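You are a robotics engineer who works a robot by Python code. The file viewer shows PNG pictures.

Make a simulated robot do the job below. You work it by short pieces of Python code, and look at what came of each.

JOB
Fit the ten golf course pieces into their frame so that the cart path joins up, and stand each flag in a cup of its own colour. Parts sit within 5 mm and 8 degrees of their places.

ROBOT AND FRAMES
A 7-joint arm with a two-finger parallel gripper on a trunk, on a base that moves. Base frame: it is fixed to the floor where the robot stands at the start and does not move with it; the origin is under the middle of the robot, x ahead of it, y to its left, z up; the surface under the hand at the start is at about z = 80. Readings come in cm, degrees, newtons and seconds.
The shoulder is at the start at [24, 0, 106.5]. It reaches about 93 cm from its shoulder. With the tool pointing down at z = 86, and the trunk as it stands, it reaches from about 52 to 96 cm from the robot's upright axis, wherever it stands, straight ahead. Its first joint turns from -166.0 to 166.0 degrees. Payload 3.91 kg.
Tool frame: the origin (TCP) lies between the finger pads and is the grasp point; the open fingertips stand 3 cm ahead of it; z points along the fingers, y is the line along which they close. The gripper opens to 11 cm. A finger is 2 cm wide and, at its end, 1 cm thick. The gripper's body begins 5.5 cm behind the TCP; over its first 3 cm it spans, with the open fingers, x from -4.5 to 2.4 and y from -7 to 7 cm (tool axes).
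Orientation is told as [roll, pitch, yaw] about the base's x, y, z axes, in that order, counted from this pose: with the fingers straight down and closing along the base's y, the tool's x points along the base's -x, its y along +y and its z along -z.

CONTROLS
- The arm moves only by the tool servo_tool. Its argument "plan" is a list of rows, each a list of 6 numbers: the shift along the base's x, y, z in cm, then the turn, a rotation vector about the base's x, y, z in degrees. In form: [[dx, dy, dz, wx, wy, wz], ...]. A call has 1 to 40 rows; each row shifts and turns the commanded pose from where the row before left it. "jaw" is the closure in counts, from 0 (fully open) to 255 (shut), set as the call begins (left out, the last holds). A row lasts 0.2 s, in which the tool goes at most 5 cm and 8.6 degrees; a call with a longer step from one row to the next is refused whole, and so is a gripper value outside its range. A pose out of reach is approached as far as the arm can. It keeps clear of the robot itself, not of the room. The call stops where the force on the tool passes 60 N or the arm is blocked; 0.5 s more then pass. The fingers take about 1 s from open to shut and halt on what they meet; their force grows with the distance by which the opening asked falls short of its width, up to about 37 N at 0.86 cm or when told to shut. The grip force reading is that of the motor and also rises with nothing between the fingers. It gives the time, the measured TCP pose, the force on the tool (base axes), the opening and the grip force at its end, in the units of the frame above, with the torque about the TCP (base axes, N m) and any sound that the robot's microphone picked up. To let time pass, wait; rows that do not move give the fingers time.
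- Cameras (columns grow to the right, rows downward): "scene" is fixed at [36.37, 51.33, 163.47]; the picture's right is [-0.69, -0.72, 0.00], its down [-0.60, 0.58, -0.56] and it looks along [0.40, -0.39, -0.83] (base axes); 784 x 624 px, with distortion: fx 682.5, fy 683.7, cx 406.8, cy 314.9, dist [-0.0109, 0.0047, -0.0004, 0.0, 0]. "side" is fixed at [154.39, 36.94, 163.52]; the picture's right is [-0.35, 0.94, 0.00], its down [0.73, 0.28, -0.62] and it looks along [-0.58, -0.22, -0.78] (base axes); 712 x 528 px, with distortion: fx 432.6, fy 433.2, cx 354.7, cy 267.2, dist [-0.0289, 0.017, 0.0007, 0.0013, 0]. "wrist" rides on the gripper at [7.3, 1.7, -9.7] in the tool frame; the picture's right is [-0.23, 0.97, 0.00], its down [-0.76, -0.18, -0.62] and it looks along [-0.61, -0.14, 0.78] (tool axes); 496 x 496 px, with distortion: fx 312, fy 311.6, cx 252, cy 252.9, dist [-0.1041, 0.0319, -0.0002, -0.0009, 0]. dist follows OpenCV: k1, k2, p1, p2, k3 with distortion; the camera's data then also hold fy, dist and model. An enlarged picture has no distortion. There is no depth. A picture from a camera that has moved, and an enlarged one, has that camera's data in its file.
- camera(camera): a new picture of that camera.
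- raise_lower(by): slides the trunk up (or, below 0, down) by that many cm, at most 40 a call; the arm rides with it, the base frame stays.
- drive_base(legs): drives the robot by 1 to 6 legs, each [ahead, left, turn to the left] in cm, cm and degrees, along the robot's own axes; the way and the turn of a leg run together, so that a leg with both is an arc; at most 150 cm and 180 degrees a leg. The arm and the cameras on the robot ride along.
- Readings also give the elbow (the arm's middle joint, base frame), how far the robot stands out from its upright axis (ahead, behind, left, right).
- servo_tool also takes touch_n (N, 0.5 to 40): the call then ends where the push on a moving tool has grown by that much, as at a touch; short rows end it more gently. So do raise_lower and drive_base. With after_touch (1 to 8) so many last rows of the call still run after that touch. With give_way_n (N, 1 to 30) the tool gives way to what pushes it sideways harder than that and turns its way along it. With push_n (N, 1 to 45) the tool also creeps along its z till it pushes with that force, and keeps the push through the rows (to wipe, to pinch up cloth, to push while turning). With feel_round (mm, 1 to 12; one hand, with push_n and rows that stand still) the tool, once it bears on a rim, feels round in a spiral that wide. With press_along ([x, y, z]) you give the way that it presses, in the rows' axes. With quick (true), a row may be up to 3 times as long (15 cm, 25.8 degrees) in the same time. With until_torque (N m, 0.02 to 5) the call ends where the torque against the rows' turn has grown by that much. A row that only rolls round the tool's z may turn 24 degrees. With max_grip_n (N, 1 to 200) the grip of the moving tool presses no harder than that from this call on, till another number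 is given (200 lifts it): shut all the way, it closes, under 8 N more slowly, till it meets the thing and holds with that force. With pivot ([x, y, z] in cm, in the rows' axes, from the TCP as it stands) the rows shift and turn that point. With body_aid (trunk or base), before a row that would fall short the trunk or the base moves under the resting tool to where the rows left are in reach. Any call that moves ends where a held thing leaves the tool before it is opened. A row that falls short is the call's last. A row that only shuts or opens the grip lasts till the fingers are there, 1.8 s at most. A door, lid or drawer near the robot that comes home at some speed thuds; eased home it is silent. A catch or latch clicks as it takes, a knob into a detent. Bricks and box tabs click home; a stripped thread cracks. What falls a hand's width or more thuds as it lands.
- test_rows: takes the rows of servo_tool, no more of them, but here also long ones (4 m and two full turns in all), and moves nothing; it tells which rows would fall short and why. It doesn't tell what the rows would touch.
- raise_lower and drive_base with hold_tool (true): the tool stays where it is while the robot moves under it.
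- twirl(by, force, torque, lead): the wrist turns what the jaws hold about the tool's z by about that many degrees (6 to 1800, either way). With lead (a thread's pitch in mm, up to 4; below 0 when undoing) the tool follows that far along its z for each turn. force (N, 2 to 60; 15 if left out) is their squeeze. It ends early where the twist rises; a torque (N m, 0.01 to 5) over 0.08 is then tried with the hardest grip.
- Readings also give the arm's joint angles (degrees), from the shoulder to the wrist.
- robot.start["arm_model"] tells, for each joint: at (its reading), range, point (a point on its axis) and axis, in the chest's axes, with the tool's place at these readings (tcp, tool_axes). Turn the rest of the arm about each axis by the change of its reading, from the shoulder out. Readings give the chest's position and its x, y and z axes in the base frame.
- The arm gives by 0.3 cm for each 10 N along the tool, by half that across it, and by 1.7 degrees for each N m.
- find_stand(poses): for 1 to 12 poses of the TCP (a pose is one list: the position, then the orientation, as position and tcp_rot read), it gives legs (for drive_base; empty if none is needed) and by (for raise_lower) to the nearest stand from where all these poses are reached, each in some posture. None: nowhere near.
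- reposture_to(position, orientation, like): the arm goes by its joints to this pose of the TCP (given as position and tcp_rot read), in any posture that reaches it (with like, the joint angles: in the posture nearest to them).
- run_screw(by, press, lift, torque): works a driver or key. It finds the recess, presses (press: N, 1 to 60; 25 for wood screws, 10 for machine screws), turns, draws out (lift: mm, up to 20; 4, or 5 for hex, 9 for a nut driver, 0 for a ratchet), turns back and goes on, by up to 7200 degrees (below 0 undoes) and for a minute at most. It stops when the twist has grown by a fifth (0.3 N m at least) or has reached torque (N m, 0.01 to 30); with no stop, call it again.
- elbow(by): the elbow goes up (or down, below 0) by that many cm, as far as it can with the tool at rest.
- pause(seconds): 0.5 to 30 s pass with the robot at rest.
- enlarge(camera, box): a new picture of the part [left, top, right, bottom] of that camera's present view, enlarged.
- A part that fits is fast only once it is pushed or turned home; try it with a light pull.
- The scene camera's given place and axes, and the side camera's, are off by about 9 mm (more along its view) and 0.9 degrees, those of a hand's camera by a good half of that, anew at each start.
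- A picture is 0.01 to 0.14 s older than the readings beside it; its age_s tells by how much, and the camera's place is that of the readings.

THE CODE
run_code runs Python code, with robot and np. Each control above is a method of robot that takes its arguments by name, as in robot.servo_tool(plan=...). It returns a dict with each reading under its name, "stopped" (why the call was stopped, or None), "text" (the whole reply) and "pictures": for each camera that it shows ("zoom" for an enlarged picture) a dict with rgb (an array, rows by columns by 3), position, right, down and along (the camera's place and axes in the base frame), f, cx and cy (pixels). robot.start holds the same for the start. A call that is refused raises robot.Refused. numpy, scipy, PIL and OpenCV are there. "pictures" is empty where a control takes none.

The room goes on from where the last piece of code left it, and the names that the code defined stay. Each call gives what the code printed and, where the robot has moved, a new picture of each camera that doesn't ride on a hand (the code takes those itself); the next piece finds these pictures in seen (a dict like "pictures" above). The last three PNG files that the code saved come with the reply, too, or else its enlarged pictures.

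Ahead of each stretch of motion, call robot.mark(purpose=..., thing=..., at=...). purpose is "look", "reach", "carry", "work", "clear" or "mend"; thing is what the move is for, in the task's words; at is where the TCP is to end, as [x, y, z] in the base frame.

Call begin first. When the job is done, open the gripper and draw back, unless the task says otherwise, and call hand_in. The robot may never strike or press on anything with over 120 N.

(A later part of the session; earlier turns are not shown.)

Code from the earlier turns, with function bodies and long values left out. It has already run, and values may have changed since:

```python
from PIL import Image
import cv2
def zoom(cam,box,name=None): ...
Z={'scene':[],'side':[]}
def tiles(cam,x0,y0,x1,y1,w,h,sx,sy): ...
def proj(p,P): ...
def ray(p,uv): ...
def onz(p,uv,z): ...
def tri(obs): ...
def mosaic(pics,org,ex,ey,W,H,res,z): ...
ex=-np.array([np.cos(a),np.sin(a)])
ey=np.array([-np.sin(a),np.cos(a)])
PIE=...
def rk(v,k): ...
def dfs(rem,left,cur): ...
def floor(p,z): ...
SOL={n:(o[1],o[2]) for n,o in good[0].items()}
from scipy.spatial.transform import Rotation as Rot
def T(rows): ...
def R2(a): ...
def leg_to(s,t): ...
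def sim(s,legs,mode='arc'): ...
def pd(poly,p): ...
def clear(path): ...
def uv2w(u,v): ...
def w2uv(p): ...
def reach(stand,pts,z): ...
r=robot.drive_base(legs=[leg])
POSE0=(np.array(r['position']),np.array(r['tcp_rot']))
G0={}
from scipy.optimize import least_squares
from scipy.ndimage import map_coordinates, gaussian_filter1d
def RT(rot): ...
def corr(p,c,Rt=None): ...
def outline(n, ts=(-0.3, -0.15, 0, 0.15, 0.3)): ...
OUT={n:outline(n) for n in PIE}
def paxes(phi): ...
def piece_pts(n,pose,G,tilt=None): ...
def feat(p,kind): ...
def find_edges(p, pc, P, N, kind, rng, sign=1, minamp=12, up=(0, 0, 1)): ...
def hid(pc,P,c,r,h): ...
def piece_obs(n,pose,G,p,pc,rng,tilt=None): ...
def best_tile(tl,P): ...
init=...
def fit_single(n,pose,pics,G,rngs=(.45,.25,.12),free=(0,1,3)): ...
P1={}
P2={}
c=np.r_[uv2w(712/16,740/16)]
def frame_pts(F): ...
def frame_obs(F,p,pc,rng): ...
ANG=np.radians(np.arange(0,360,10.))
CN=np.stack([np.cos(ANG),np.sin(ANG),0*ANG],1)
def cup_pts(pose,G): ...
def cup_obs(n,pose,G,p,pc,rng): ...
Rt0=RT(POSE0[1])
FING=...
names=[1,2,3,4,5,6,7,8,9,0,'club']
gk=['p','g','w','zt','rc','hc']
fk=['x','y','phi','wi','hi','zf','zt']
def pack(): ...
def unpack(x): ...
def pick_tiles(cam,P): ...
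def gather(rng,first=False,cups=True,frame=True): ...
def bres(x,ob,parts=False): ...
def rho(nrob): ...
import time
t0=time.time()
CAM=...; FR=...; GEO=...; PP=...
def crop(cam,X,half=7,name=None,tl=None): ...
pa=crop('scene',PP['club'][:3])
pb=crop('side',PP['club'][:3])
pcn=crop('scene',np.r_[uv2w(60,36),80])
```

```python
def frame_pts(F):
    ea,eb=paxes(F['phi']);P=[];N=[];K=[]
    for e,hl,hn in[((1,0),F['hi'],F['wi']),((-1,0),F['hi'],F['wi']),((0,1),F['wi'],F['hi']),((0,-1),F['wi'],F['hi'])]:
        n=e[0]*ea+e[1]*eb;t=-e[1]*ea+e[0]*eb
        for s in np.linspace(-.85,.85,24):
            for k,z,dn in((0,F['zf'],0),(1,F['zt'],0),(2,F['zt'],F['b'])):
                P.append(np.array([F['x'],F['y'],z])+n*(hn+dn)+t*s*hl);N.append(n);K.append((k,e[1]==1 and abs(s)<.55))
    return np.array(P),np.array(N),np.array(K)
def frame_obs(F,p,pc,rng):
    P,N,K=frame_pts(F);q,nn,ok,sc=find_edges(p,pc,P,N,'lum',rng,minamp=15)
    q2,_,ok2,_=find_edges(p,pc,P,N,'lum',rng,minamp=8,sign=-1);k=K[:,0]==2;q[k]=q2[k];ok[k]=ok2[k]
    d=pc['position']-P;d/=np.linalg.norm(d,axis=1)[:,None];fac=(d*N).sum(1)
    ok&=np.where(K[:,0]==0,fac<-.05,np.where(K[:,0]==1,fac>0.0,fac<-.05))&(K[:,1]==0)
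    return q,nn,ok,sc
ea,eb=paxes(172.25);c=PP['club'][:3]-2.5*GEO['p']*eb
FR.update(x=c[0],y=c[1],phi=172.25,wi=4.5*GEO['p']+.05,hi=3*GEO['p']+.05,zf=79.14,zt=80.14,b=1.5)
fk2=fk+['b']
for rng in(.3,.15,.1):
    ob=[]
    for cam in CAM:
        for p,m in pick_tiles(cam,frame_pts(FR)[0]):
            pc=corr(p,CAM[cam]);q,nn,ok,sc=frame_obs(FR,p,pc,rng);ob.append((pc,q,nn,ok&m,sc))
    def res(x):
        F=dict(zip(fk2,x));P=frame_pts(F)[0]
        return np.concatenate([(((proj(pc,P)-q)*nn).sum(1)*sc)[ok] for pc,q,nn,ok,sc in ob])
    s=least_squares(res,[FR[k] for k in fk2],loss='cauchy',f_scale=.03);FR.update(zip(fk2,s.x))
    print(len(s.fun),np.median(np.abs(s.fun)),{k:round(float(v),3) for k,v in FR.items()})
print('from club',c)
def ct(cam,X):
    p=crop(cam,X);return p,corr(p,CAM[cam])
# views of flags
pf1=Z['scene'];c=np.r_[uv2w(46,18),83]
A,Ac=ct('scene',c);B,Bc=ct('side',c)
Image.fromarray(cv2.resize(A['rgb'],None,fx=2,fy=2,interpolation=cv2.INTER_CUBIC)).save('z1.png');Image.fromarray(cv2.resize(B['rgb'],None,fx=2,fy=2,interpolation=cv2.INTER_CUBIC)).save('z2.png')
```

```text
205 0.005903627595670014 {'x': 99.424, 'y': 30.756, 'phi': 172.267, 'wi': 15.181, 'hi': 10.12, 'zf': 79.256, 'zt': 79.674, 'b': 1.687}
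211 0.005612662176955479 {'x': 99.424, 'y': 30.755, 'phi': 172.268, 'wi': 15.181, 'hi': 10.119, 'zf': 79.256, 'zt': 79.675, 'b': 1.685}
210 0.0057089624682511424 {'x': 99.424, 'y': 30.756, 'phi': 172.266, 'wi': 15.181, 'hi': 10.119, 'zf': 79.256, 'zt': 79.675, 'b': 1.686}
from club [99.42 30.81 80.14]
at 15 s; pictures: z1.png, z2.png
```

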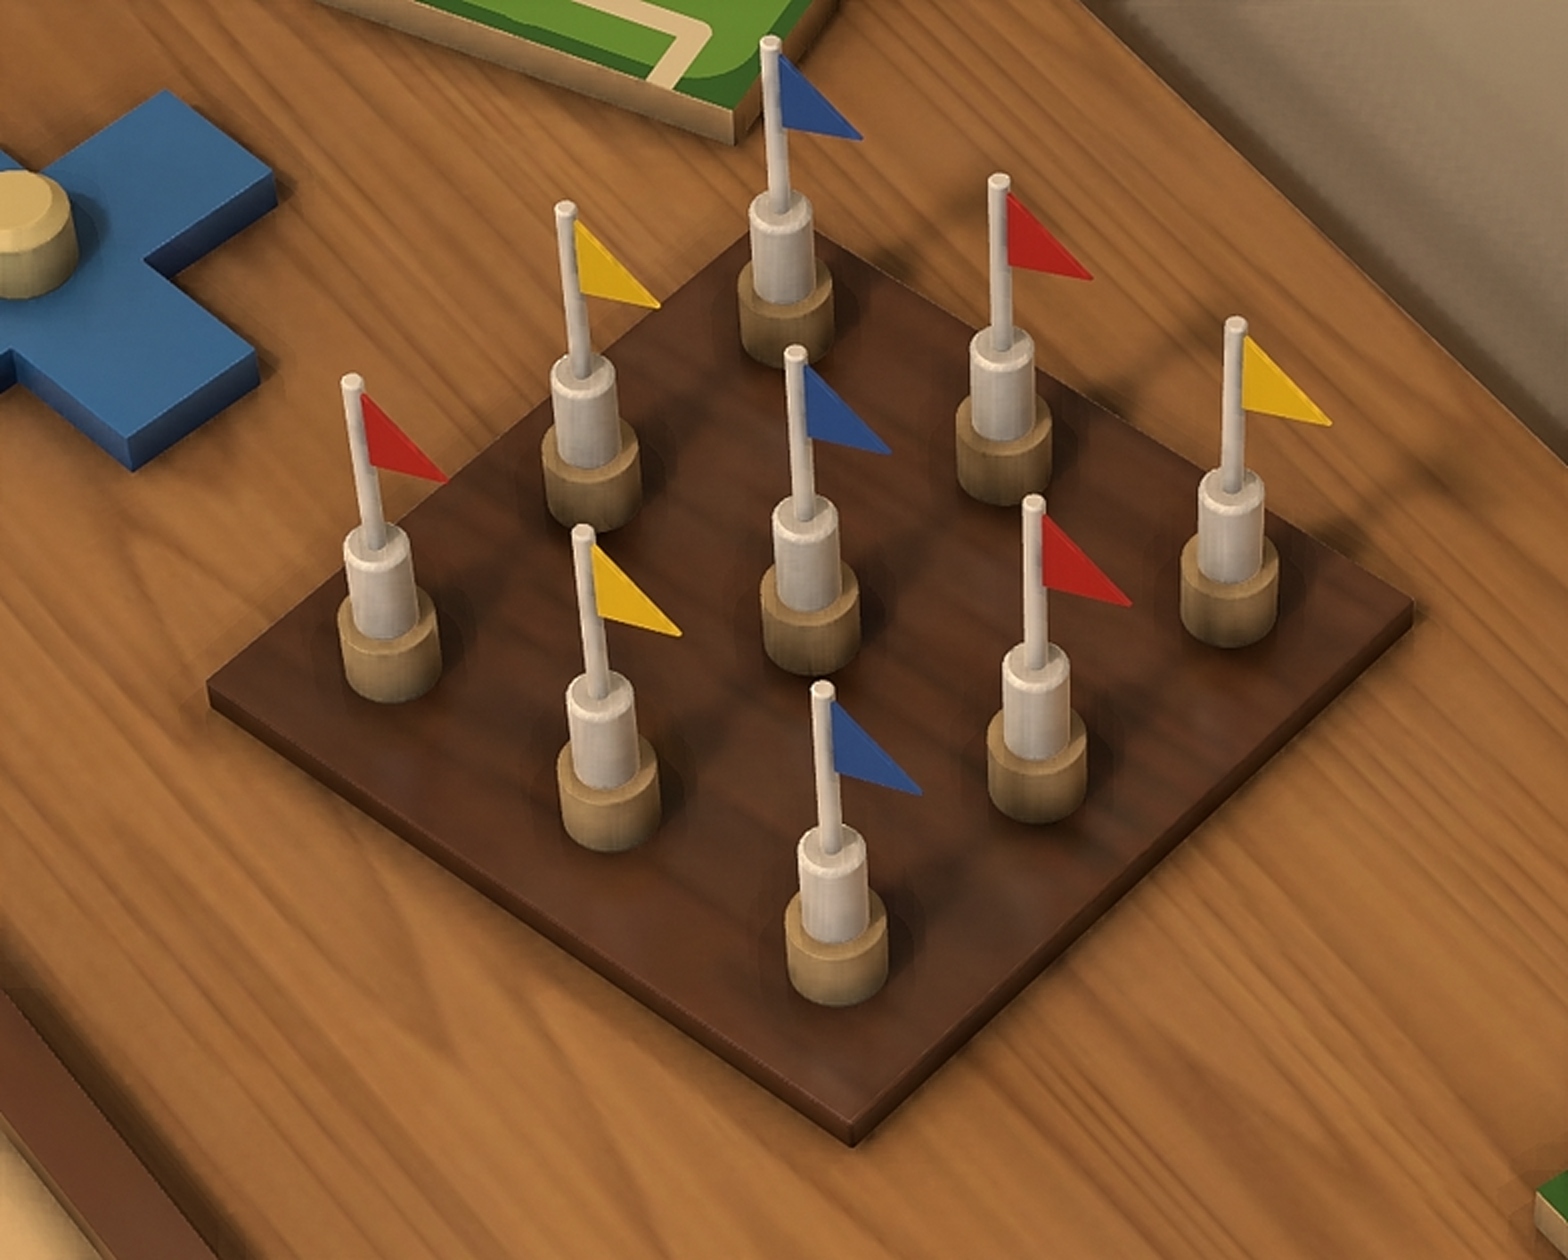

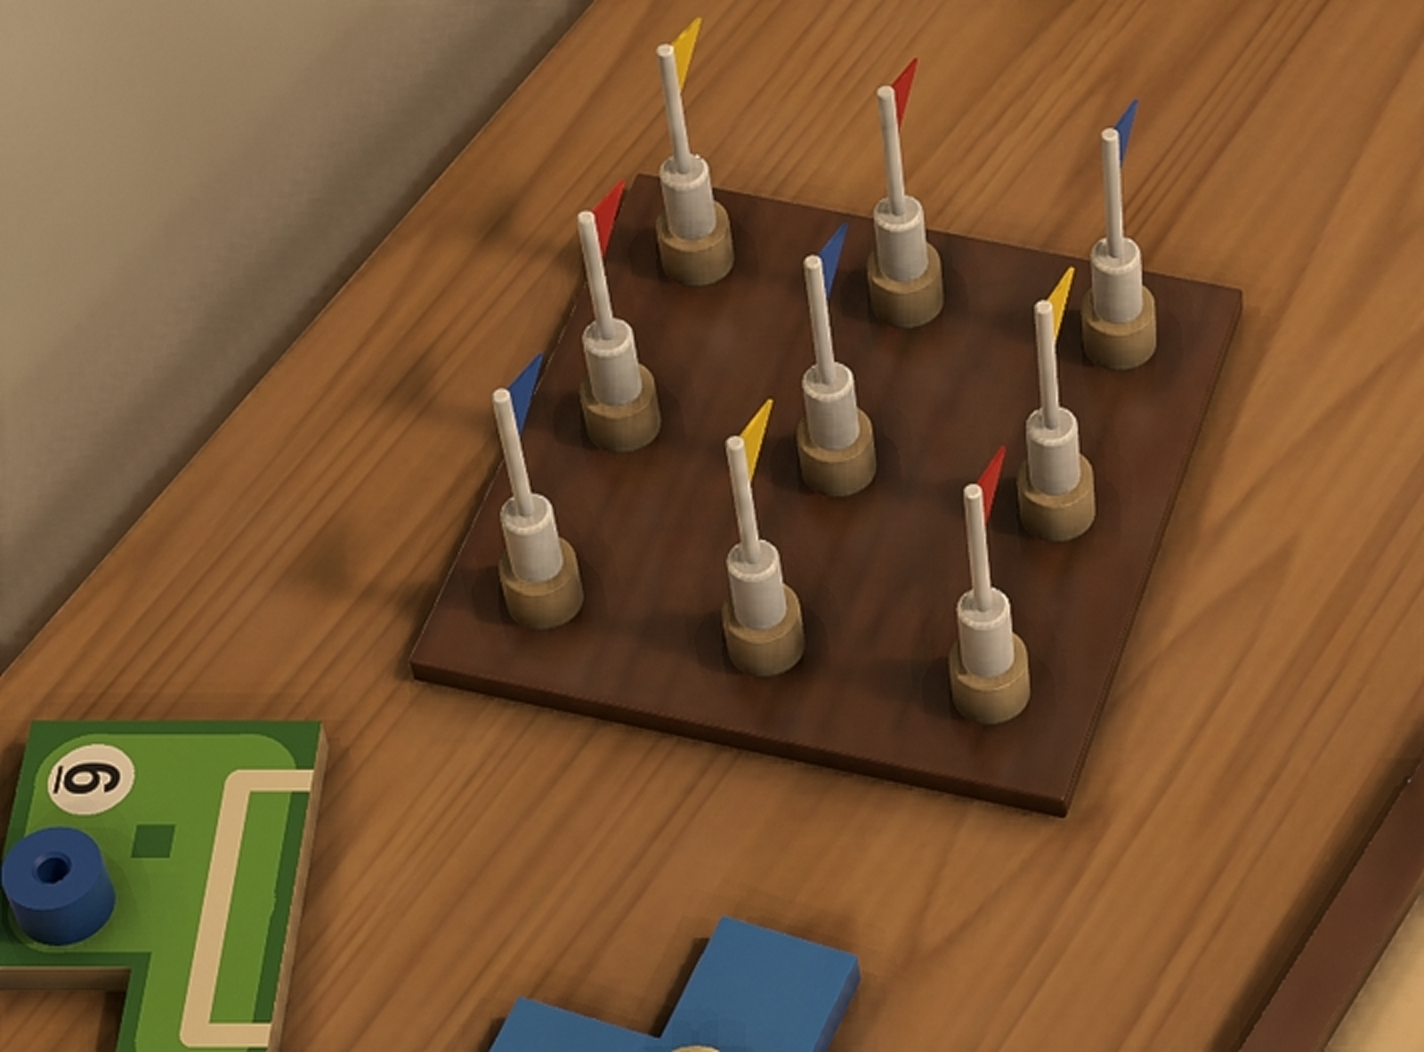

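```python
h2=lambda q:(np.array(q)-.5)/2
FA={('b',0):((770,43),(501,396),'blue'),('b',1):((999,180),(586,218),'red'),('b',2):((1235,324),(665,50),'yellow'),
    ('m',0):((565,208),(735,442),'yellow'),('m',1):((795,352),(812,262),'blue'),('m',2):((1034,502),(885,92),'red'),
    ('f',0):((351,381),(973,491),'red'),('f',1):((583,532),(1043,307),'yellow'),('f',2):((823,688),(1110,135),'blue')}
FT={}
for k,(a,b,col) in FA.items():
    X,e=tri([(Ac,h2(a)),(Bc,h2(b))]);FT[k]=X;print(k,col,X,w2uv(X),e)
for nm,a,b in[('sleeve top',(805,518),(827,382)),('socket top',(809,594),(835,440)),('socket base',(812,632),(839,462)),('pennant',(892,454),(847,224)),('plate',(208,682),(1066,800)),('plate bottom',(211,708),(1065,818)),('p6 top',(733,110),(321,722))]:
    X,e=tri([(Ac,h2(a)),(Bc,h2(b))]);print(nm,X,w2uv(X),e)
sc=(FT['m',1]-Ac['position'])@Ac['along']/Ac['f']/2
print('dia sleeve, pole, socket',66*sc*1.04,22*sc,99*sc*1.06)
pac,pbc,pcc=corr(pa,CAM['scene']),corr(pb,CAM['side']),corr(pcn,CAM['scene'])
def zat(pc,uv,xy):
    d=ray(pc,uv);t=((np.array(xy[:2])-pc['position'][:2])@d[:2])/(d[:2]@d[:2]);return (pc['position']+t*d)[2]
ea,eb=paxes(FR['phi']);c=np.array([FR['x'],FR['y'],0])
for nm,a,b in[('outer',(344,24),(548,519)),('inner',(397,33),(515,502)),('club',(739,375),(617,75)),('club',(607,173),(531,255)),('club',(517,218),(606,289)),('club',(644,428),(686,103)),('roof',(632,294),(638,114))]:
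    X,e=tri([(pac,a),(pbc,b)]);print(nm,X,(X-c)@ea,(X-c)@eb,e)
X=onz(pac,(739,375),PP['club'][2]);print('club bottom',zat(pac,(745,390),X))
X=onz(pcc,(341,576),GEO['zt']);print('piece bottom',zat(pcc,(342,592),X))
X=onz(pcc,(251,342),79.7);print('frame',zat(pcc,(253,355),X),zat(pcc,(254,372),X),(X-c)@ea,(X-c)@eb)
X=onz(Ac,h2((127,437)),GEO['zt']);print('pond bottom',zat(Ac,h2((134,471)),X))
```

```text
('b', 0) blue [100.17  -1.83  86.22] [39.27 14.85] [array([-0.2,  0.2]), array([-0.1, -0.2])]
('b', 1) red [94.73 -2.4  86.24] [44.59 13.53] [array([-0.4,  0.5]), array([-0.3, -0.4])]
('b', 2) yellow [89.28 -2.96 86.25] [49.9  12.22] [array([-0.1,  0.1]), array([ 0. , -0.1])]
('m', 0) yellow [99.6   3.62 86.26] [40.6  20.17] [array([-0. ,  0.1]), array([ 0. , -0.1])]
('m', 1) blue [94.17  3.04 86.24] [45.9  18.83] [array([-0.1,  0.2]), array([-0. , -0.1])]
('m', 2) red [88.72  2.47 86.24] [51.22 17.51] [array([-0.2,  0.2]), array([-0.1, -0.1])]
('f', 0) red [99.05  9.07 86.25] [41.91 25.49] [array([-0.1,  0.1]), array([-0. , -0.1])]
('f', 1) yellow [93.59  8.48 86.23] [47.23 24.14] [array([-0.1,  0.2]), array([-0.1, -0.1])]
('f', 2) blue [88.15  7.92 86.24] [52.54 22.83] [array([-0.5,  0.5]), array([-0.3, -0.3])]
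sleeve top [94.17  3.03 81.97] [45.89 18.82] [array([-0.1,  0.2]), array([-0.1, -0.1])]
socket top [94.21  3.04 79.87] [45.86 18.84] [array([-0.7,  0.7]), array([-0.5, -0.5])]
socket base [94.13  3.05 78.93] [45.94 18.84] [array([-0.1,  0.1]), array([-0. , -0.1])]
pennant [91.97  2.82 85.17] [48.04 18.32] [array([-0.6,  0.6]), array([-0.4, -0.4])]
plate [101.17  11.76  78.65] [40.18 28.45] [array([-0.8,  0.7]), array([-0.6, -0.5])]
plate bottom [101.2   11.75  77.92] [40.15 28.44] [array([-0.,  0.]), array([ 0., -0.])]
p6 top [105.26  -5.02  78.91] [33.79 12.4 ] [array([-0.3,  0.4]), array([-0.3, -0.3])]
dia sleeve, pole, socket 1.200949705749957 0.38491977748396056 1.836067338598492
outer [116.56  40.19  80.85] -15.711477952255152 11.657874297867515 [array([-1.5,  0.7]), array([-1.3, -0.7])]
inner [115.87  38.89  79.83] -15.205902538056138 10.276635067940799 [array([-0.9,  0.4]), array([-0.8, -0.4])]
club [95.35 38.25 80.09] 5.048030930109744 6.88022407434412 [array([-1.5,  0.9]), array([-1.1, -0.6])]
club [105.31  36.89  80.04] -5.009822927647446 6.870302041845363 [array([-0.6,  0.3]), array([-0.4, -0.3])]
club [105.8   40.13  80.09] -5.055277019210809 10.151588954329082 [array([-1.2,  0.7]), array([-1. , -0.5])]
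club [95.77 41.49 80.11] 5.067681032204307 10.14841708372166 [array([ 1.4, -0.9]), array([1.2, 0.4])]
roof [98.65 39.43 82.49] 1.9350058517764115 8.490825265842323 [array([-2.8,  1.6]), array([-2.2, -1. ])]
club bottom 79.23187169792605
piece bottom 77.860330409324
frame 78.89279952253997 77.83630541833945 16.60409392029801 -11.556494675156367
pond bottom 78.00011452003326
at 15 s; pictures: none, as the robot has not moved
```

```python
def frame_obs(F,p,pc,rng):
    P,N,K=frame_pts(F)
    d=pc['position']-P;d/=np.linalg.norm(d,axis=1)[:,None];fac=(d*N).sum(1)
    q,nn,ok,sc=find_edges(p,pc,P,N,'lum',rng,minamp=4)
    q2,_,ok2,_=find_edges(p,pc,P,N,'lum',rng,minamp=4,sign=-1)
    k=(K[:,0]>0)&(fac<0);q[k]=q2[k];ok[k]=ok2[k]
    ok&=np.where(K[:,0]==0,fac<-.15,np.where(K[:,0]==1,(fac>0)|(fac<-.15),(fac>.15)|(fac<-.05)))&(K[:,1]==0)
    return q,nn,ok,sc
FR.update(zt=79.9,zf=79.15,wi=15.27,hi=10.18,b=1.5)
for rng in(.2,.12,.08):
    ob=[]
    for cam in CAM:
        for p,m in pick_tiles(cam,frame_pts(FR)[0]):
            pc=corr(p,CAM[cam]);q,nn,ok,sc=frame_obs(FR,p,pc,rng);ob.append((pc,q,nn,ok&m,sc,cam))
    def res(x):
        F=dict(zip(fk2,x));P=frame_pts(F)[0]
        return np.concatenate([(((proj(pc,P)-q)*nn).sum(1)*sc)[ok] for pc,q,nn,ok,sc,_ in ob])
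    s=least_squares(res,[FR[k] for k in fk2],loss='cauchy',f_scale=.03);FR.update(zip(fk2,s.x))
    print(len(s.fun),np.median(np.abs(s.fun)),{k:round(float(v),3) for k,v in FR.items()})
idx=np.concatenate([np.nonzero(o[3])[0] for o in ob]);cm=np.concatenate([[o[5]]*o[3].sum() for o in ob])
for cam in CAM:
    for side in range(4):
        print(cam,['right','left','front','back'][side],[(k,int(m.sum()),round(float(np.median(s.fun[m])),3)) for k in range(3) for m in [(cm==cam)&(idx//72==side)&(idx%3==k)] if m.any()])
ea,eb=paxes(FR['phi']);c=np.array([FR['x'],FR['y'],0])
o=c-17.5*ea+7.5*eb
ims=[mosaic([corr(p,CAM[cam]) for p in Z[cam]],o[:2],ea[:2],eb[:2],14,5,100,FR['zt']) for cam in CAM]
im=np.vstack(ims);im=(255*(im/255.)**.6).astype(np.uint8)
for k in(0,500):
    for w in(0,FR['b']):
        x=int(round((17.5-FR['wi']-w)*100));y=int(round((FR['hi']+w-7.5)*100))+k
        cv2.line(im,(x,k),(x,k+40),(0,255,255),1);cv2.line(im,(600,y),(680,y),(0,255,255),1)
Image.fromarray(im).save('z1.png')
```

```text
330 0.0037309232602244654 {'x': 99.41, 'y': 30.744, 'phi': 172.264, 'wi': 15.291, 'hi': 10.137, 'zf': 79.133, 'zt': 79.894, 'b': 1.373}
306 0.0037896688892824996 {'x': 99.411, 'y': 30.745, 'phi': 172.267, 'wi': 15.292, 'hi': 10.136, 'zf': 79.133, 'zt': 79.894, 'b': 1.371}
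304 0.0036631562024121624 {'x': 99.411, 'y': 30.745, 'phi': 172.265, 'wi': 15.292, 'hi': 10.136, 'zf': 79.133, 'zt': 79.894, 'b': 1.371}
scene right [(1, 24, 0.001), (2, 24, -0.001)]
scene left [(0, 24, -0.003), (1, 24, 0.006), (2, 24, -0.004)]
scene front [(1, 10, 0.001)]
scene back [(0, 24, -0.003), (1, 8, 0.083)]
side right [(0, 24, 0.005), (1, 24, -0.004), (2, 18, -0.001)]
side left [(1, 24, -0.006), (2, 24, 0.007)]
side front []
side back [(0, 24, -0.002), (1, 4, 0.064)]
at 15 s; pictures: z1.png
```

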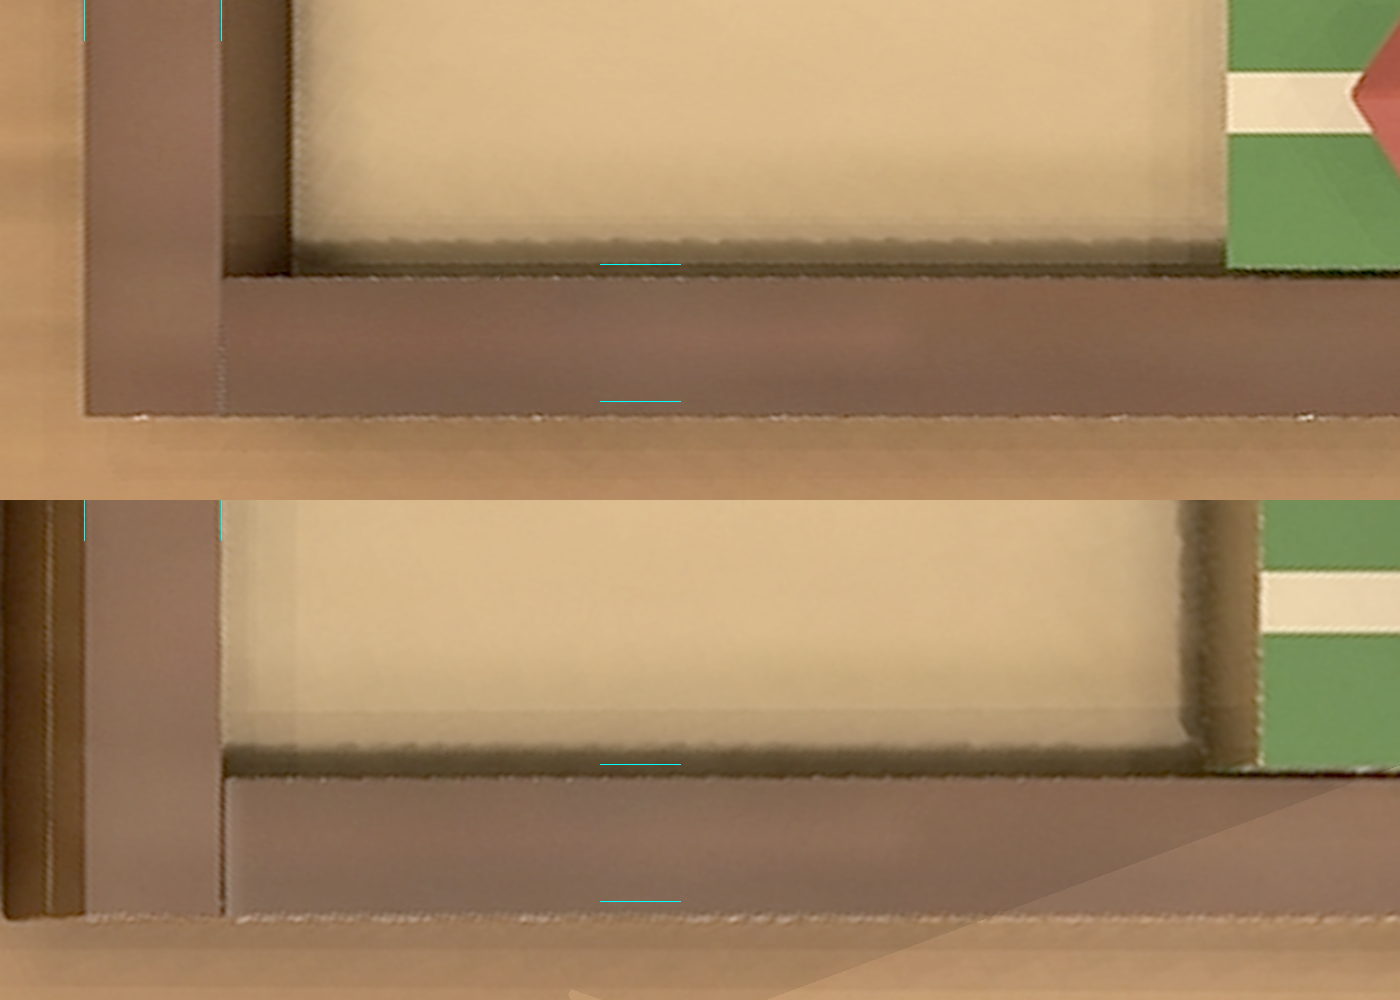

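```python
ea,eb=paxes(FR['phi']);FR['x']+=.066*eb[0];FR['y']+=.066*eb[1];FR['hi']=10.203
FEA,FEB=ea,eb;FC=np.array([FR['x'],FR['y'],0]);ZT=PP['club'][2]
def cellw(i,j): return FC+(i-4)*GEO['p']*FEA+(j-2.5)*GEO['p']*FEB+[0,0,ZT]
TG={n:np.r_[cellw(*SOL[n][1]),FR['phi']-90*SOL[n][0]] for n in SOL}
_fo=frame_obs
def frame_obs2(F,p,pc,rng):
    q,nn,ok,sc=_fo(F,p,pc,rng);P,N,K=frame_pts(F);idx=np.arange(len(P))
    ok&=~((idx//72==2)&(K[:,0]<2))
    return q,nn,ok,sc
AM=robot.start['arm_model']
def armpts(r):
    q=np.array(r['joint angles'])-np.array(AM['at']);M=np.eye(3);t=np.zeros(3);pts=[]
    for a,p,ax in zip(q,AM['point'],AM['axis']):
        p=np.array(p);pts.append(M@p+t);Rj=Rot.from_rotvec(np.radians(a)*np.array(ax)/np.linalg.norm(ax)).as_matrix()
        t=M@(p-Rj@p)+t;M=M@Rj
    pts.append(M@np.array(AM['tcp'])+t)
    Cx=np.array(r['chest axes']).T
    return np.array(pts)@Cx.T+np.array(r['chest position'])
# robot frame -> camera world: yaw, scale about the frame centre, shift, small tilts
HE=dict(S=np.zeros(7),W=np.zeros(6))
PIV=np.array([95.,25,85])
def SR(S): return Rot.from_rotvec(np.radians(S[3:6])).as_matrix()
def r2c(P,S=None):
    S=HE['S'] if S is None else S
    return PIV+S[:3]+(1+S[6]/100)*((np.asarray(P)-PIV)@SR(S).T)
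def c2r(P,S=None):
    S=HE['S'] if S is None else S
    return PIV+((np.asarray(P)-PIV-S[:3])/(1+S[6]/100))@SR(S)
def toolC(st,S=None):
    S=HE['S'] if S is None else S
    return r2c(st['pos'],S),SR(S)@st['R']
def wcam(p,st,S=None,W=None,d=None):
    S=HE['S'] if S is None else S;W=HE['W'] if W is None else W
    q=corr(p,W,st['R']);q['position']=r2c(q['position'],S)
    for k in('right','down','along'):q[k]=SR(S)@q[k]
    return q if d is None else corr(q,d)
def raybox(o,D,lo,hi):
    with np.errstate(all='ignore'):
        t1=(np.array(lo)-o)/D;t2=(np.array(hi)-o)/D
    a=np.nanmax(np.minimum(t1,t2),1);b=np.nanmin(np.maximum(t1,t2),1)
    return (a<b)&(b>0)&(a<1)
def robot_hides(st,campos,P,wrist):
    t,Rt=toolC(st);o=(campos-t)@Rt;D=(P-campos)@Rt;g=st['gap']/2
    m=raybox(o,D,[-1.3,g-.15,-5.5],[1.3,g+1.8,.9])|raybox(o,D,[-1.3,-g-1.8,-5.5],[1.3,-g+.15,.9])
    m|=raybox(o,D,[-1.15,g-.15,0],[1.15,g+1.15,3.1])|raybox(o,D,[-1.15,-g-1.15,0],[1.15,-g+.15,3.1])
    m|=raybox(o,D,[-3.,-7,-10],[2.55,7,-5.4])
    if not wrist:
        m|=raybox(o,D,[-4.8,-4.4,-22],[4.4,4.4,-7])|raybox(o,D,[3,-1,-15],[11,4.5,-8.5])
        A=r2c(st['arm']);ts=np.linspace(0,1,60)[None,:,None];X=P[:,None,:]+ts*(campos-P)[:,None,:]*.7
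        for a,b,rad in[(A[0],A[1],8),(A[1],A[3],6),(A[3],A[4],6.5),(A[4],A[5],4.5),(A[5],A[6],5.5),(A[3],A[3]+.01,8)]:
            s=np.clip(((X-a)@(b-a))/((b-a)@(b-a)),0,1);m|=(np.linalg.norm(X-a-s[...,None]*(b-a),axis=2)<rad).any(1)
    return m
def state(r): return dict(pos=np.array(r['position']),rot=np.array(r['tcp_rot']),R=RT(r['tcp_rot']),gap=r['finger_gap'],arm=armpts(r),r=r)
def wtiles(n=2,box=(0,0,496,360)):
    if n==1: return [zoom('wrist',[0,0,496,496])]
    return [zoom('wrist',[x,y,x+186,y+186]) for y in(0,150) for x in(0,155,310)]
def polymask(n,pose,X,grow=0.):
    ea,eb=paxes(pose[3]);d=X-np.asarray(pose[:3]);a=d@ea/GEO['p'];b=d@eb/GEO['p'];m=np.zeros(len(X),bool);cu=PIE[n]['cup'];h=.5+grow/GEO['p']
    for c in PIE[n]['c']: m|=(np.abs(a-c[0]+cu[0])<h)&(np.abs(b-c[1]+cu[1])<h)
    return m
def piece_hides(n,pose,campos,P,grow=.15):
    d=campos-P;d=d/d[:,2:3];m=np.zeros(len(P),bool)
    for z in(pose[2],pose[2]-.5,pose[2]-1):
        m|=polymask(n,pose,P+d*(z-P[:,2:3]),grow)&(z>P[:,2]+.15)
    return m
FLG={k:v.copy() for k,v in FT.items()}   # tips of the standing flags
def world_hides(pc,P,skip=None,held=None):
    m=np.zeros(len(P),bool)
    for n,ps in PP.items():
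        if n==skip or(held and n==held[0]):continue
        if n!='club': m|=hid(pc,P,ps,GEO['rc']+.3,GEO['hc']+.2)
        m|=piece_hides(n,ps,pc['position'],P)
    for t in(-2,-1,0,1,2): m|=hid(pc,P,PP['club'][:3]+FEA*t,1.3,2.6)
    for X in FLG.values(): m|=hid(pc,P,X-[0,0,7],1.1,3.5)|hid(pc,P,X-[0,0,3.5],.6,3.6)
    if held and held[0]!=skip: m|=piece_hides(held[0],held[1],pc['position'],P,.3)|hid(pc,P,held[1],1.4,1.7)
    return m
def assign(pcs,P):
    return best_tile(pcs,P).argmax(0)
def static_obs(st,pics,pcs,rng,held=None):
    ob=[]
    items=[(n,piece_pts(n,PP[n],GEO)[0]) for n in PP if not(held and n==held[0])]+[('F',frame_pts(FR)[0])]
    for n,P in items:
        front=((P-pcs[0]['position'])@pcs[0]['along'])>3
        if not front.any():continue
        bt=best_tile(pcs,P);vis=front&(bt.max(0)>10)&(np.linalg.norm(P-pcs[0]['position'],axis=1)<45)
        if not vis.any():continue
        vis&=~robot_hides(st,pcs[0]['position'],P,True)&~world_hides(pcs[0],P,n,held);b=bt.argmax(0)
        if n=='F':
            K=frame_pts(FR)[2];N=frame_pts(FR)[1]
            for m_ in PP:
                if m_!='club': vis&=~(polymask(m_,PP[m_],P,.6)&(K[:,0]<2))
        for i in set(b[vis]):
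            q,nn,ok,sc=frame_obs2(FR,pics[i],pcs[i],rng) if n=='F' else piece_obs(n,PP[n],GEO,pics[i],pcs[i],rng)
            ok&=vis&(b==i)
            if ok.any(): ob.append((i,P[ok],q[ok],nn[ok],sc[ok],n))
    return ob
def pnp(st,pics,held=None,rngs=(.3,.15,.08),sig=(.3,.5),d0=None):
    d=np.zeros(6) if d0 is None else np.array(d0,float);sg=np.repeat(sig,3)
    for rng in rngs:
        pcs=[wcam(p,st,d=d) for p in pics];ob=static_obs(st,pics,pcs,rng,held);nr=sum(len(o[1]) for o in ob)
        if nr<8: return d,None,0,0
        base=[wcam(p,st) for p in pics]
        def res(x):
            pc=[corr(b,x) for b in base]
            return np.concatenate([((proj(pc[i],P)-q)*nn).sum(1)*sc/max(.025,rng/5) for i,P,q,nn,sc,_ in ob]+[x/sg])
        s=least_squares(res,d,loss=rho(nr));d=s.x
    J=s.jac[:nr];st['wob']=ob
    return d,J.T@J,nr,np.median(np.abs(s.fun[:nr]))*.025
ST=state(r);print(ST['arm'],ST['pos'])
ST['wp']=wtiles()
d,H,nr,e=pnp(ST,ST['wp'],rngs=(.8,.5,.3,.15,.08),sig=(.5,.6));print(d,nr,e,np.sqrt(np.diag(np.linalg.inv(H))))
def show(pics,pcs,items,name,cols=3,scale=1):
    ims=[]
    for p,pc in zip(pics,pcs):
        im=np.ascontiguousarray(p['rgb']).copy()
        for P,col in items:
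            fr=((P-pc['position'])@pc['along'])>1
            for q in proj(pc,P[fr]):
                if abs(q).max()<5000: cv2.circle(im,(int(round(q[0])),int(round(q[1]))),1,col,-1)
        ims.append(im)
    h=max(i.shape[0] for i in ims);w=max(i.shape[1] for i in ims);rows=-(-len(ims)//cols)
    out=np.zeros((rows*h,min(cols,len(ims))*w,3),np.uint8)
    for k,im in enumerate(ims): out[k//cols*h:k//cols*h+im.shape[0],k%cols*w:k%cols*w+im.shape[1]]=im
    if scale!=1: out=cv2.resize(out,None,fx=scale,fy=scale,interpolation=cv2.INTER_AREA)
    Image.fromarray(out).save(name)
show(ST['wp'],[wcam(p,ST,d=d) for p in ST['wp']],[(np.concatenate([o[1] for o in ST['wob']]),(255,0,255))],'z1.png')
```

```text
[[105.83  61.84 116.57]
 [105.83  61.84 106.57]
 [ 95.14  61.25 107.96]
 [ 70.53  56.62 112.48]
 [ 67.52  45.91 117.11]
 [ 68.54  23.17 126.12]
 [ 68.54  23.19 119.12]
 [ 68.54  23.21 105.62]] [ 68.51  23.16 105.58]
[-0.36 -0.44 -0.1   0.07 -0.03 -0.24] 209 0.007872217087508794 [0.09 0.06 0.02 0.09 0.13 0.03]
at 15 s; pictures: z1.png
```

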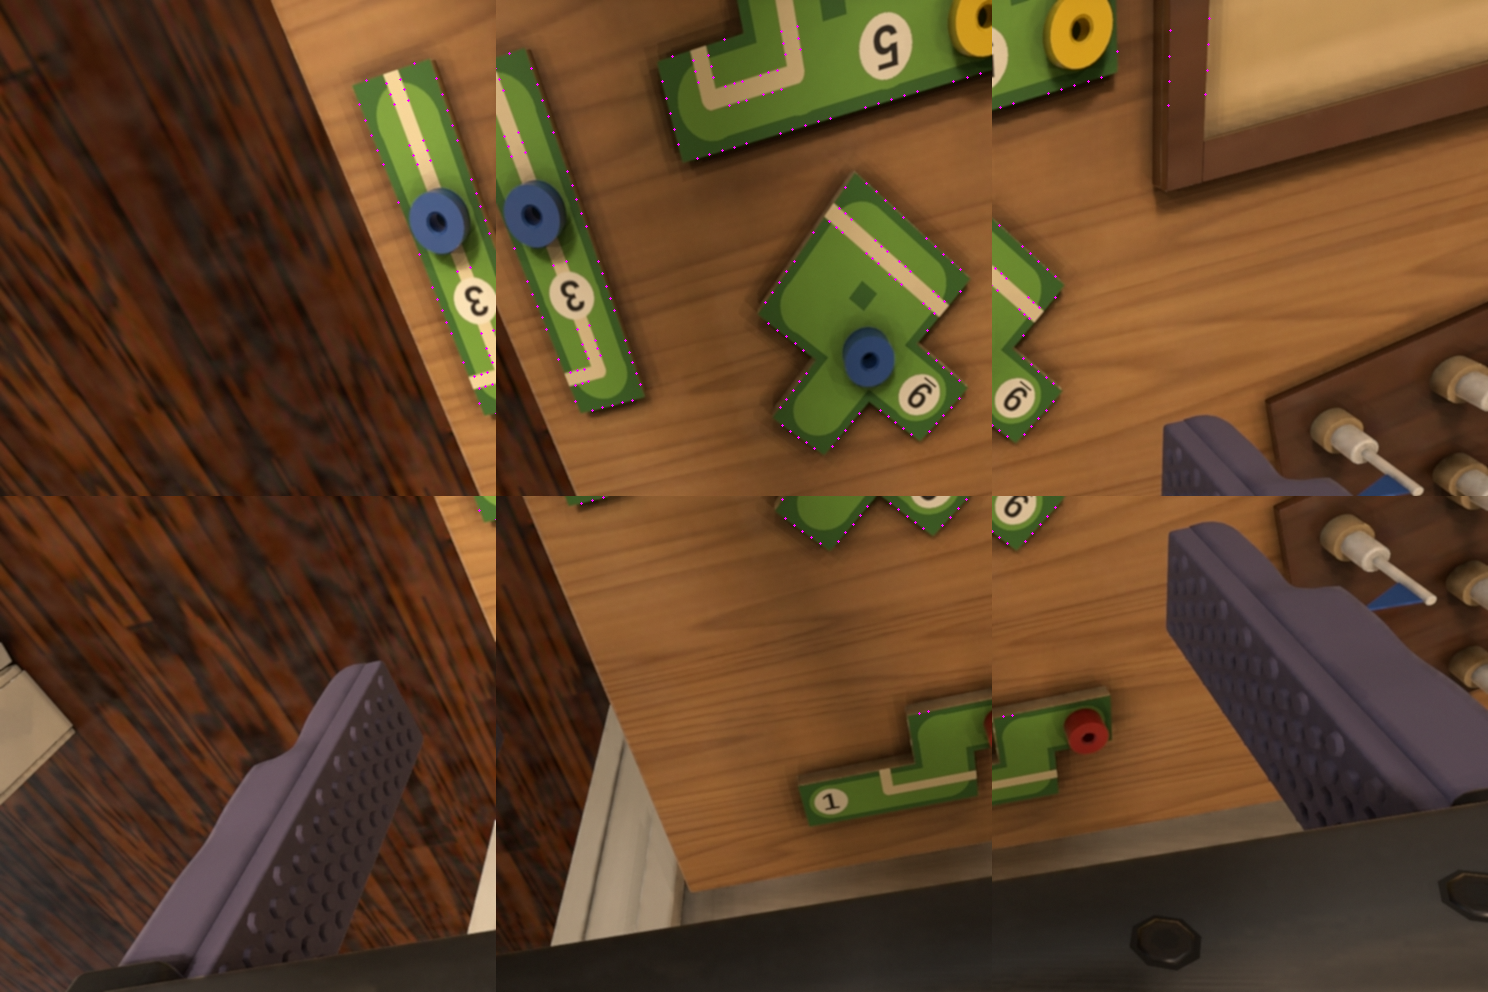

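```python
DB=[];EXTRA=[]
def record(st,d,H):
    p=st['wp'][0];pc=wcam(p,st,d=d)
    Cov=np.linalg.inv(H/4+np.diag(1/np.repeat([1.,2.],3)**2))+np.diag(np.repeat([.05,.1],3)**2)
    DB.append(dict(st=dict(pos=st['pos'],R=st['R']),p={k:p[k] for k in('position','right','down','along','f','cx','cy')},pos=pc['position'],A=np.array([pc['right'],pc['down'],pc['along']]).T,L=np.linalg.cholesky(np.linalg.inv(Cov)).T))
WF=[(ST['wp'][3],[0,-5.5,3],(402,205.5)),(ST['wp'][5],[0,5.5,3],(175.5,85))]
WF=[(ST['wp'][3],[.95,-5.5,2.97],(381,165)),(ST['wp'][3],[-.95,-5.5,2.97],(423,246)),(ST['wp'][5],[.95,5.5,2.97],(176,37)),(ST['wp'][5],[-.95,5.5,2.97],(175,133))]
ST0=ST
def he_res(x):
    S,W=x[:7],x[7:];o=[]
    for e in DB:
        pc=wcam(e['p'],e['st'],S,W);A=np.array([pc['right'],pc['down'],pc['along']]).T
        o.append(e['L']@np.r_[e['pos']-pc['position'],np.degrees(Rot.from_matrix(e['A']@A.T).as_rotvec())])
    for cam,p,X,uv in FING:
        pc=corr(p,CAM[cam]);Y=r2c(X,S);o.append((proj(pc,Y)-uv)*((Y-pc['position'])@pc['along'])/pc['f']/.12)
    for p,X,uv in WF:
        pc=corr(p,W,ST0['R']);Y=ST0['pos']+ST0['R']@X;o.append((proj(pc,Y)-uv)*((Y-pc['position'])@pc['along'])/pc['f']/.12)
    for st,X in EXTRA: # held cup lies in the tool's mid plane
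        t,Rt=toolC(st,S);o.append([((X-t)@Rt[:,1])/.06])
    o.append((S-[0,0,0,0,0,0,-.44])/[1,1,1,.1,.1,.5,.3]);o.append(W/[.4,.4,.4,.4,.4,.4])
    return np.concatenate(o)
def handeye():
    s=least_squares(he_res,np.r_[HE['S'],HE['W']],loss='soft_l1',f_scale=2);HE['S'],HE['W']=s.x[:7],s.x[7:]
    print('HE',HE['S'],HE['W'],'rms',round(float(np.sqrt(np.mean(s.fun**2))),2),'sd',np.sqrt(np.diag(np.linalg.inv(s.jac.T@s.jac)))[:3]);return s
record(ST,d,H);s=handeye();print(s.fun)
HEAD=-97.73
def ori(psi,tilt=0):
    # psi: yaw from facing the wall; tilt: fingers lean toward tool -x (away from the camera)
    return Rot.from_euler('z',HEAD+psi,degrees=True)*Rot.from_euler('y',-tilt,degrees=True)
def psi_of(rot,near):
    a=rot[2]-HEAD;return a+360*np.round((near-a)/360)
def make_rows(way,v=3.6,w=8.2,rad=4.,acc=1.3,end_v=.5):
    # way: list of (pos, psi, tilt); corners are rounded; returns absolute samples
    Wp=[np.r_[np.asarray(p,float),a,t] for p,a,t in way];pts=[Wp[0]]
    for i in range(1,len(Wp)-1):
        a,b,c=Wp[i-1],Wp[i],Wp[i+1];la=np.linalg.norm((b-a)[:3]);lb=np.linalg.norm((c-b)[:3])
        rr=rad[i-1] if hasattr(rad,'__len__') else rad
        A_=b+(a-b)*min(.5,rr/max(la,1e-6));B_=b+(c-b)*min(.5,rr/max(lb,1e-6))
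        for t in np.linspace(0,1,12): pts.append((1-t)**2*A_+2*t*(1-t)*b+t*t*B_)
    pts.append(Wp[-1]);pts=np.array(pts);dd=np.diff(pts,axis=0)
    cost=np.maximum(np.linalg.norm(dd[:,:3],axis=1),np.hypot(dd[:,3],dd[:,4])*v/w);s=np.r_[0,np.cumsum(cost)];L=s[-1]
    for n in range(1,200):
        k=np.arange(n);st=np.minimum(np.minimum(v,acc*(k+.8)),end_v+acc*.7*(n-1-k))
        if st.sum()>=L:break
    ss=np.cumsum(st)*L/st.sum()
    return np.stack([np.interp(ss,s,pts[:,j]) for j in range(5)],1)
CUR=dict(pos=ST['pos'].copy(),psi=psi_of(ST['rot'],0),tilt=0.,R=Rot.from_euler('xyz',ST['rot'],degrees=True))
def to_rows(S_):
    rows=[];p=CUR['pos'];R0=CUR['R']
    for s in S_:
        R1=ori(s[3],s[4]);rows.append([float(x) for x in np.r_[s[:3]-p,np.degrees((R1*R0.inv()).as_rotvec())]]);p=s[:3];R0=R1
    return rows
def brief(r):
    print('t',r['time_s'],'pos',r['position'],'rot',r['tcp_rot'],'F',r['contact_force'],'gap',r['finger_gap'],'grip',r['gripper_force'],'q',r['joint angles'],'elb',r['elbow'],'trunk',r['trunk travel left (down, up)'][1],'STOP' if r['stopped'] else '',r['stopped'] or '',{k:v for k,v in r.items() if k in('sound','sounds','heard')} or '')
    extra=[l for l in r['text'].split('\n') if l.split(':')[0] not in('time_s','position','tcp_rot','contact_force','wrist_torque','finger_gap','gripper_force','joint angles','elbow','trunk travel left (down, up)','robot x, y, heading','stands out','chest position','chest axes')]
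    if extra:print('   ',extra)
def go(way,jaw=None,test=True,hold=0,dry=False,kw={},**k):
    global ST
    S_=make_rows([(CUR['pos'],CUR['psi'],CUR['tilt'])]+list(way),**k);rows=to_rows(S_)+[[0.]*6]*hold
    if test and len(rows)<=40:
        t=T(rows)['text']
        if dry or 'every row' not in t: print(len(rows),t)
        if 'every row' not in t and not dry: raise RuntimeError('not in reach')
    if dry: return S_
    for i in range(0,len(rows),40):
        a=dict(plan=rows[i:i+40],**kw)
        if jaw is not None and i==0:a['jaw']=int(jaw)
        r=robot.servo_tool(**a)
        if r['stopped']:break
    ST=state(r);brief(r)
    if r['stopped']: CUR.update(pos=ST['pos'].copy(),psi=psi_of(ST['rot'],S_[-1,3]),tilt=S_[-1,4],R=Rot.from_euler('xyz',ST['rot'],degrees=True))
    else:
        CUR.update(pos=S_[-1,:3].copy(),psi=S_[-1,3],tilt=S_[-1,4],R=ori(S_[-1,3],S_[-1,4]))
        print('   err',ST['pos']-CUR['pos'],np.degrees((Rot.from_euler('xyz',ST['rot'],degrees=True)*CUR['R'].inv()).as_rotvec()))
    return r
def jw(w): return int(round(255*(1-w/11.)))
def mk(purpose,thing,at): robot.mark(purpose=purpose,thing=thing,at=[round(float(x),2) for x in at])
UP=np.array([0,0,1.])
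g=c2r(PP[3][:3]+UP*3.3);print(g)
mk('reach','golf course piece 3',g)
r=go([(g+UP*8,0,0),(g+UP*2.5,0,0)],jaw=jw(4.2))
ST['wp']=wtiles()
d,H,nr,e=pnp(ST,ST['wp']);print(d,nr,e)
show(ST['wp'],[wcam(p,ST,d=d) for p in ST['wp']],[(np.concatenate([o[1] for o in ST['wob']]),(255,0,255))],'z1.png')
```

```text
HE [-0.06 -0.04  0.07  0.01 -0.01 -0.07 -0.36] [-0.43 -0.36  0.06 -0.04  0.03  0.16] rms 0.38 sd [0.1  0.14 0.11]
[ 0.28 -0.12  0.14  0.18  0.1  -0.08 -0.19  0.47 -0.92 -0.24 -0.33 -0.48 -0.59 -0.21  0.15  0.15  0.03 -0.38 -0.31  0.06 -0.52  0.2  -0.06 -0.04  0.07  0.05
 -0.08 -0.14  0.27 -1.08 -0.91  0.16 -0.11  0.08  0.39]
[60.7  28.45 82.17]
t 17.3 pos [60.7, 28.53, 84.69] rot [0.0, 0.1, -98.0] F [-0.3, 0.0, -0.9] gap 4.18 grip 0.0 q [90.3, 89.1, -90.6, 89.3, 89.0, -89.5, -0.9] elb [69.88, 63.46, 105.73] trunk 10.2   
    ["joints allow a turn about the tool's z of: [170.0, -170.0]"]
   err [0.   0.08 0.02] [ 0.1  -0.01 -0.27]
[-0.05  0.1   0.26  0.26  0.    0.01] 131 0.006642167064031467
at 17 s; pictures: scene, side, z1.png
```

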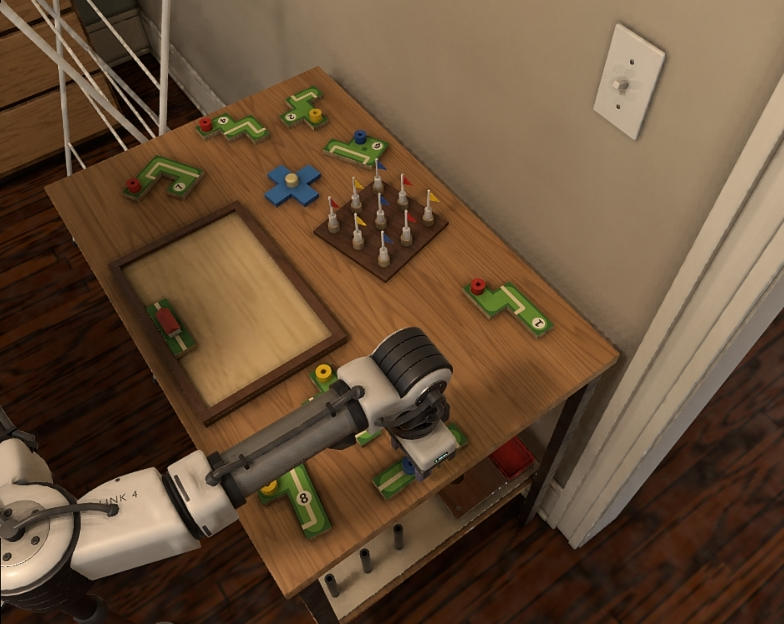

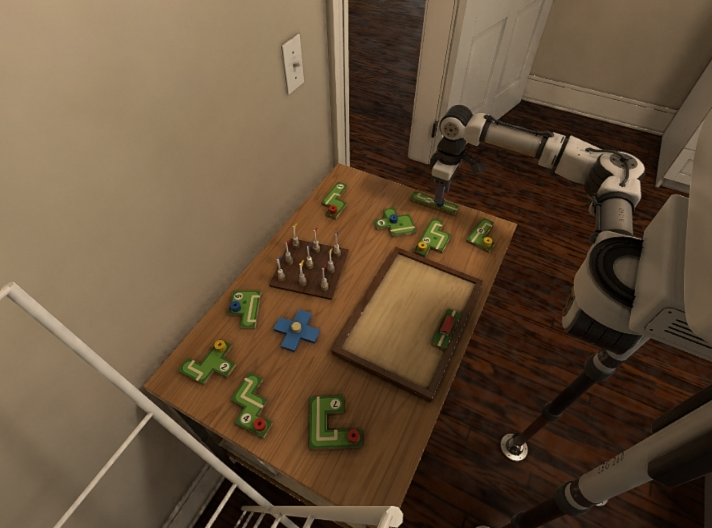

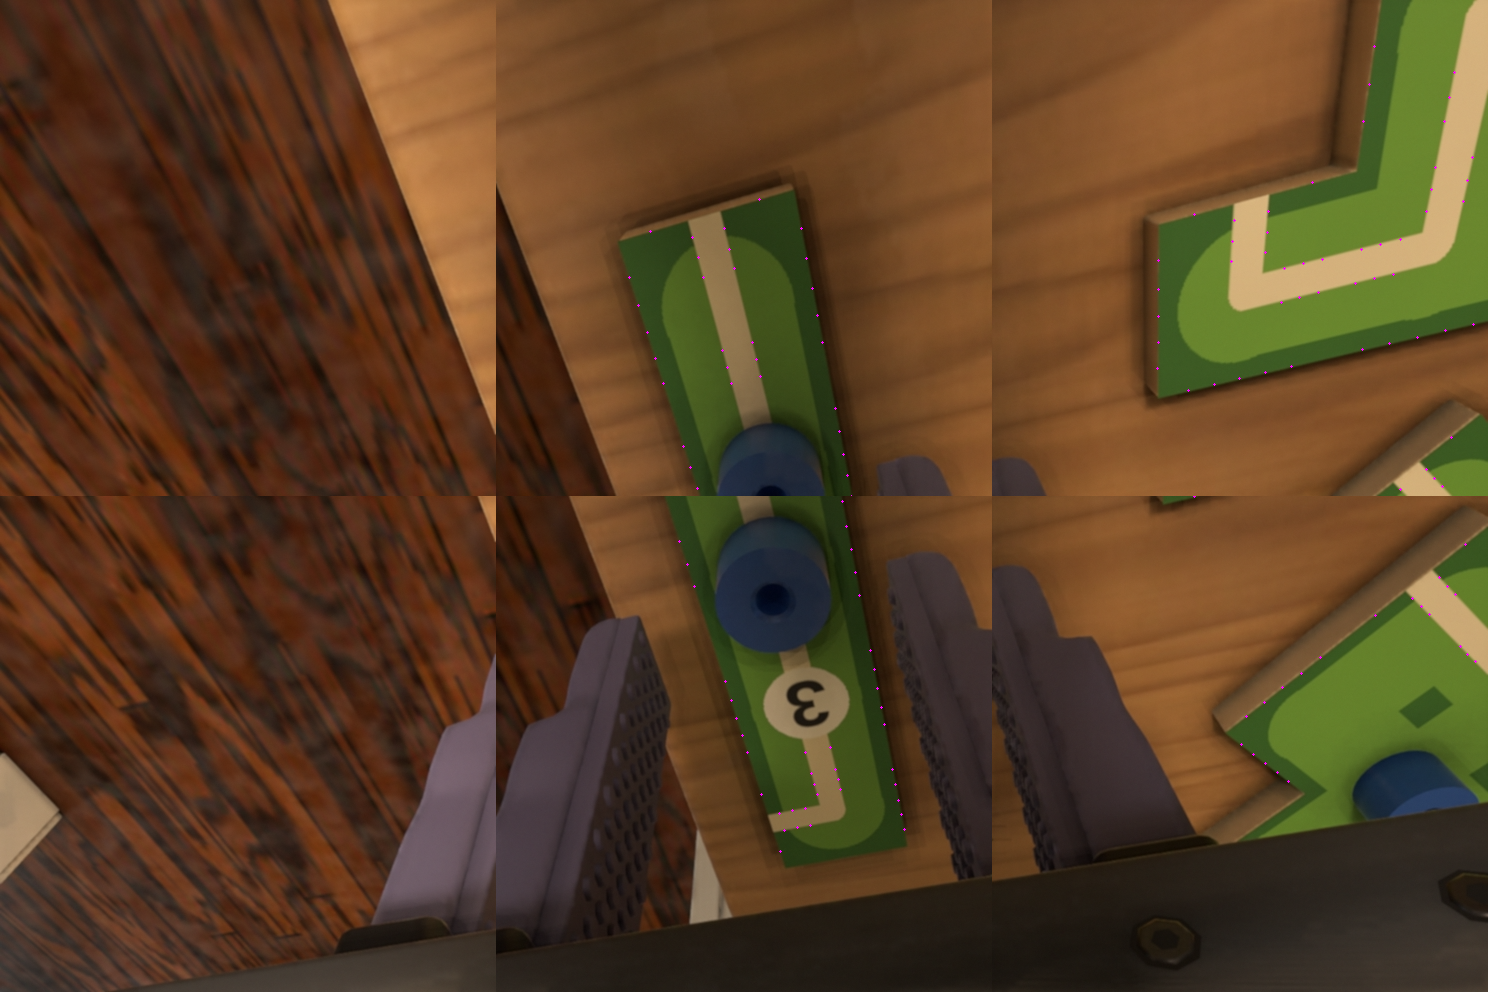

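```python
def he_res(x):
    S,W=x[:7],x[7:];o=[]
    for e in DB:
        pc=wcam(e['p'],e['st'],S,W);A=np.array([pc['right'],pc['down'],pc['along']]).T
        o.append(e['L']@np.r_[e['pos']-pc['position'],np.degrees(Rot.from_matrix(e['A']@A.T).as_rotvec())])
    for cam,p,X,uv in FING:
        pc=corr(p,CAM[cam]);Y=r2c(X,S);o.append((proj(pc,Y)-uv)*((Y-pc['position'])@pc['along'])/pc['f']/.12)
    for p,X,uv in WF:
        pc=corr(p,W,ST0['R']);Y=ST0['pos']+ST0['R']@X;o.append((proj(pc,Y)-uv)*((Y-pc['position'])@pc['along'])/pc['f']/.12)
    for st,X in EXTRA:
        t,Rt=toolC(st,S);o.append([((X-t)@Rt[:,1])/.06])
    o.append((S-[0,0,0,0,0,0,-.5])/[1,1,1,.15,.15,.5,1.2]);o.append(W/[.4,.4,.4,.4,.4,.4])
    return np.concatenate(o)
record(ST,d,H);s=handeye();print(s.fun)
t,Rt=toolC(ST)
F1={c:zoom(c,b) for c,b in(('scene',[365,415,496,520]),('side',[385,150,504,238]))}
tips=np.array([t+Rt@[x,y,3] for x in(-1,1) for y in(-3.1,-2.1,2.1,3.1)])
show(list(F1.values()),[corr(p,CAM[c]) for c,p in F1.items()],[(tips,(0,255,255))],'z1.png')
print(c2r(PP[3][:3]+UP*3.25),ST['pos'])
```

```text
HE [-0.24 -0.03  0.15  0.18  0.07 -0.2  -0.83] [-0.35 -0.45 -0.01 -0.23 -0.08  0.02] rms 0.57 sd [0.11 0.14 0.11]
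[ 0.47 -1.02 -0.54  0.    0.44 -0.17 -0.41  1.03  0.86  0.74  0.41  0.04 -0.02  0.76 -1.17 -0.23 -0.04 -0.81 -0.25 -0.38  0.62  0.14  0.44 -0.45 -0.36  0.24
 -0.63  0.25 -0.24 -0.03  0.15  1.2   0.45 -0.39 -0.28 -0.88 -1.12 -0.02 -0.58 -0.19  0.05]
[60.7  28.37 81.97] [60.7  28.53 84.69]
at 17 s; pictures: z1.png
```

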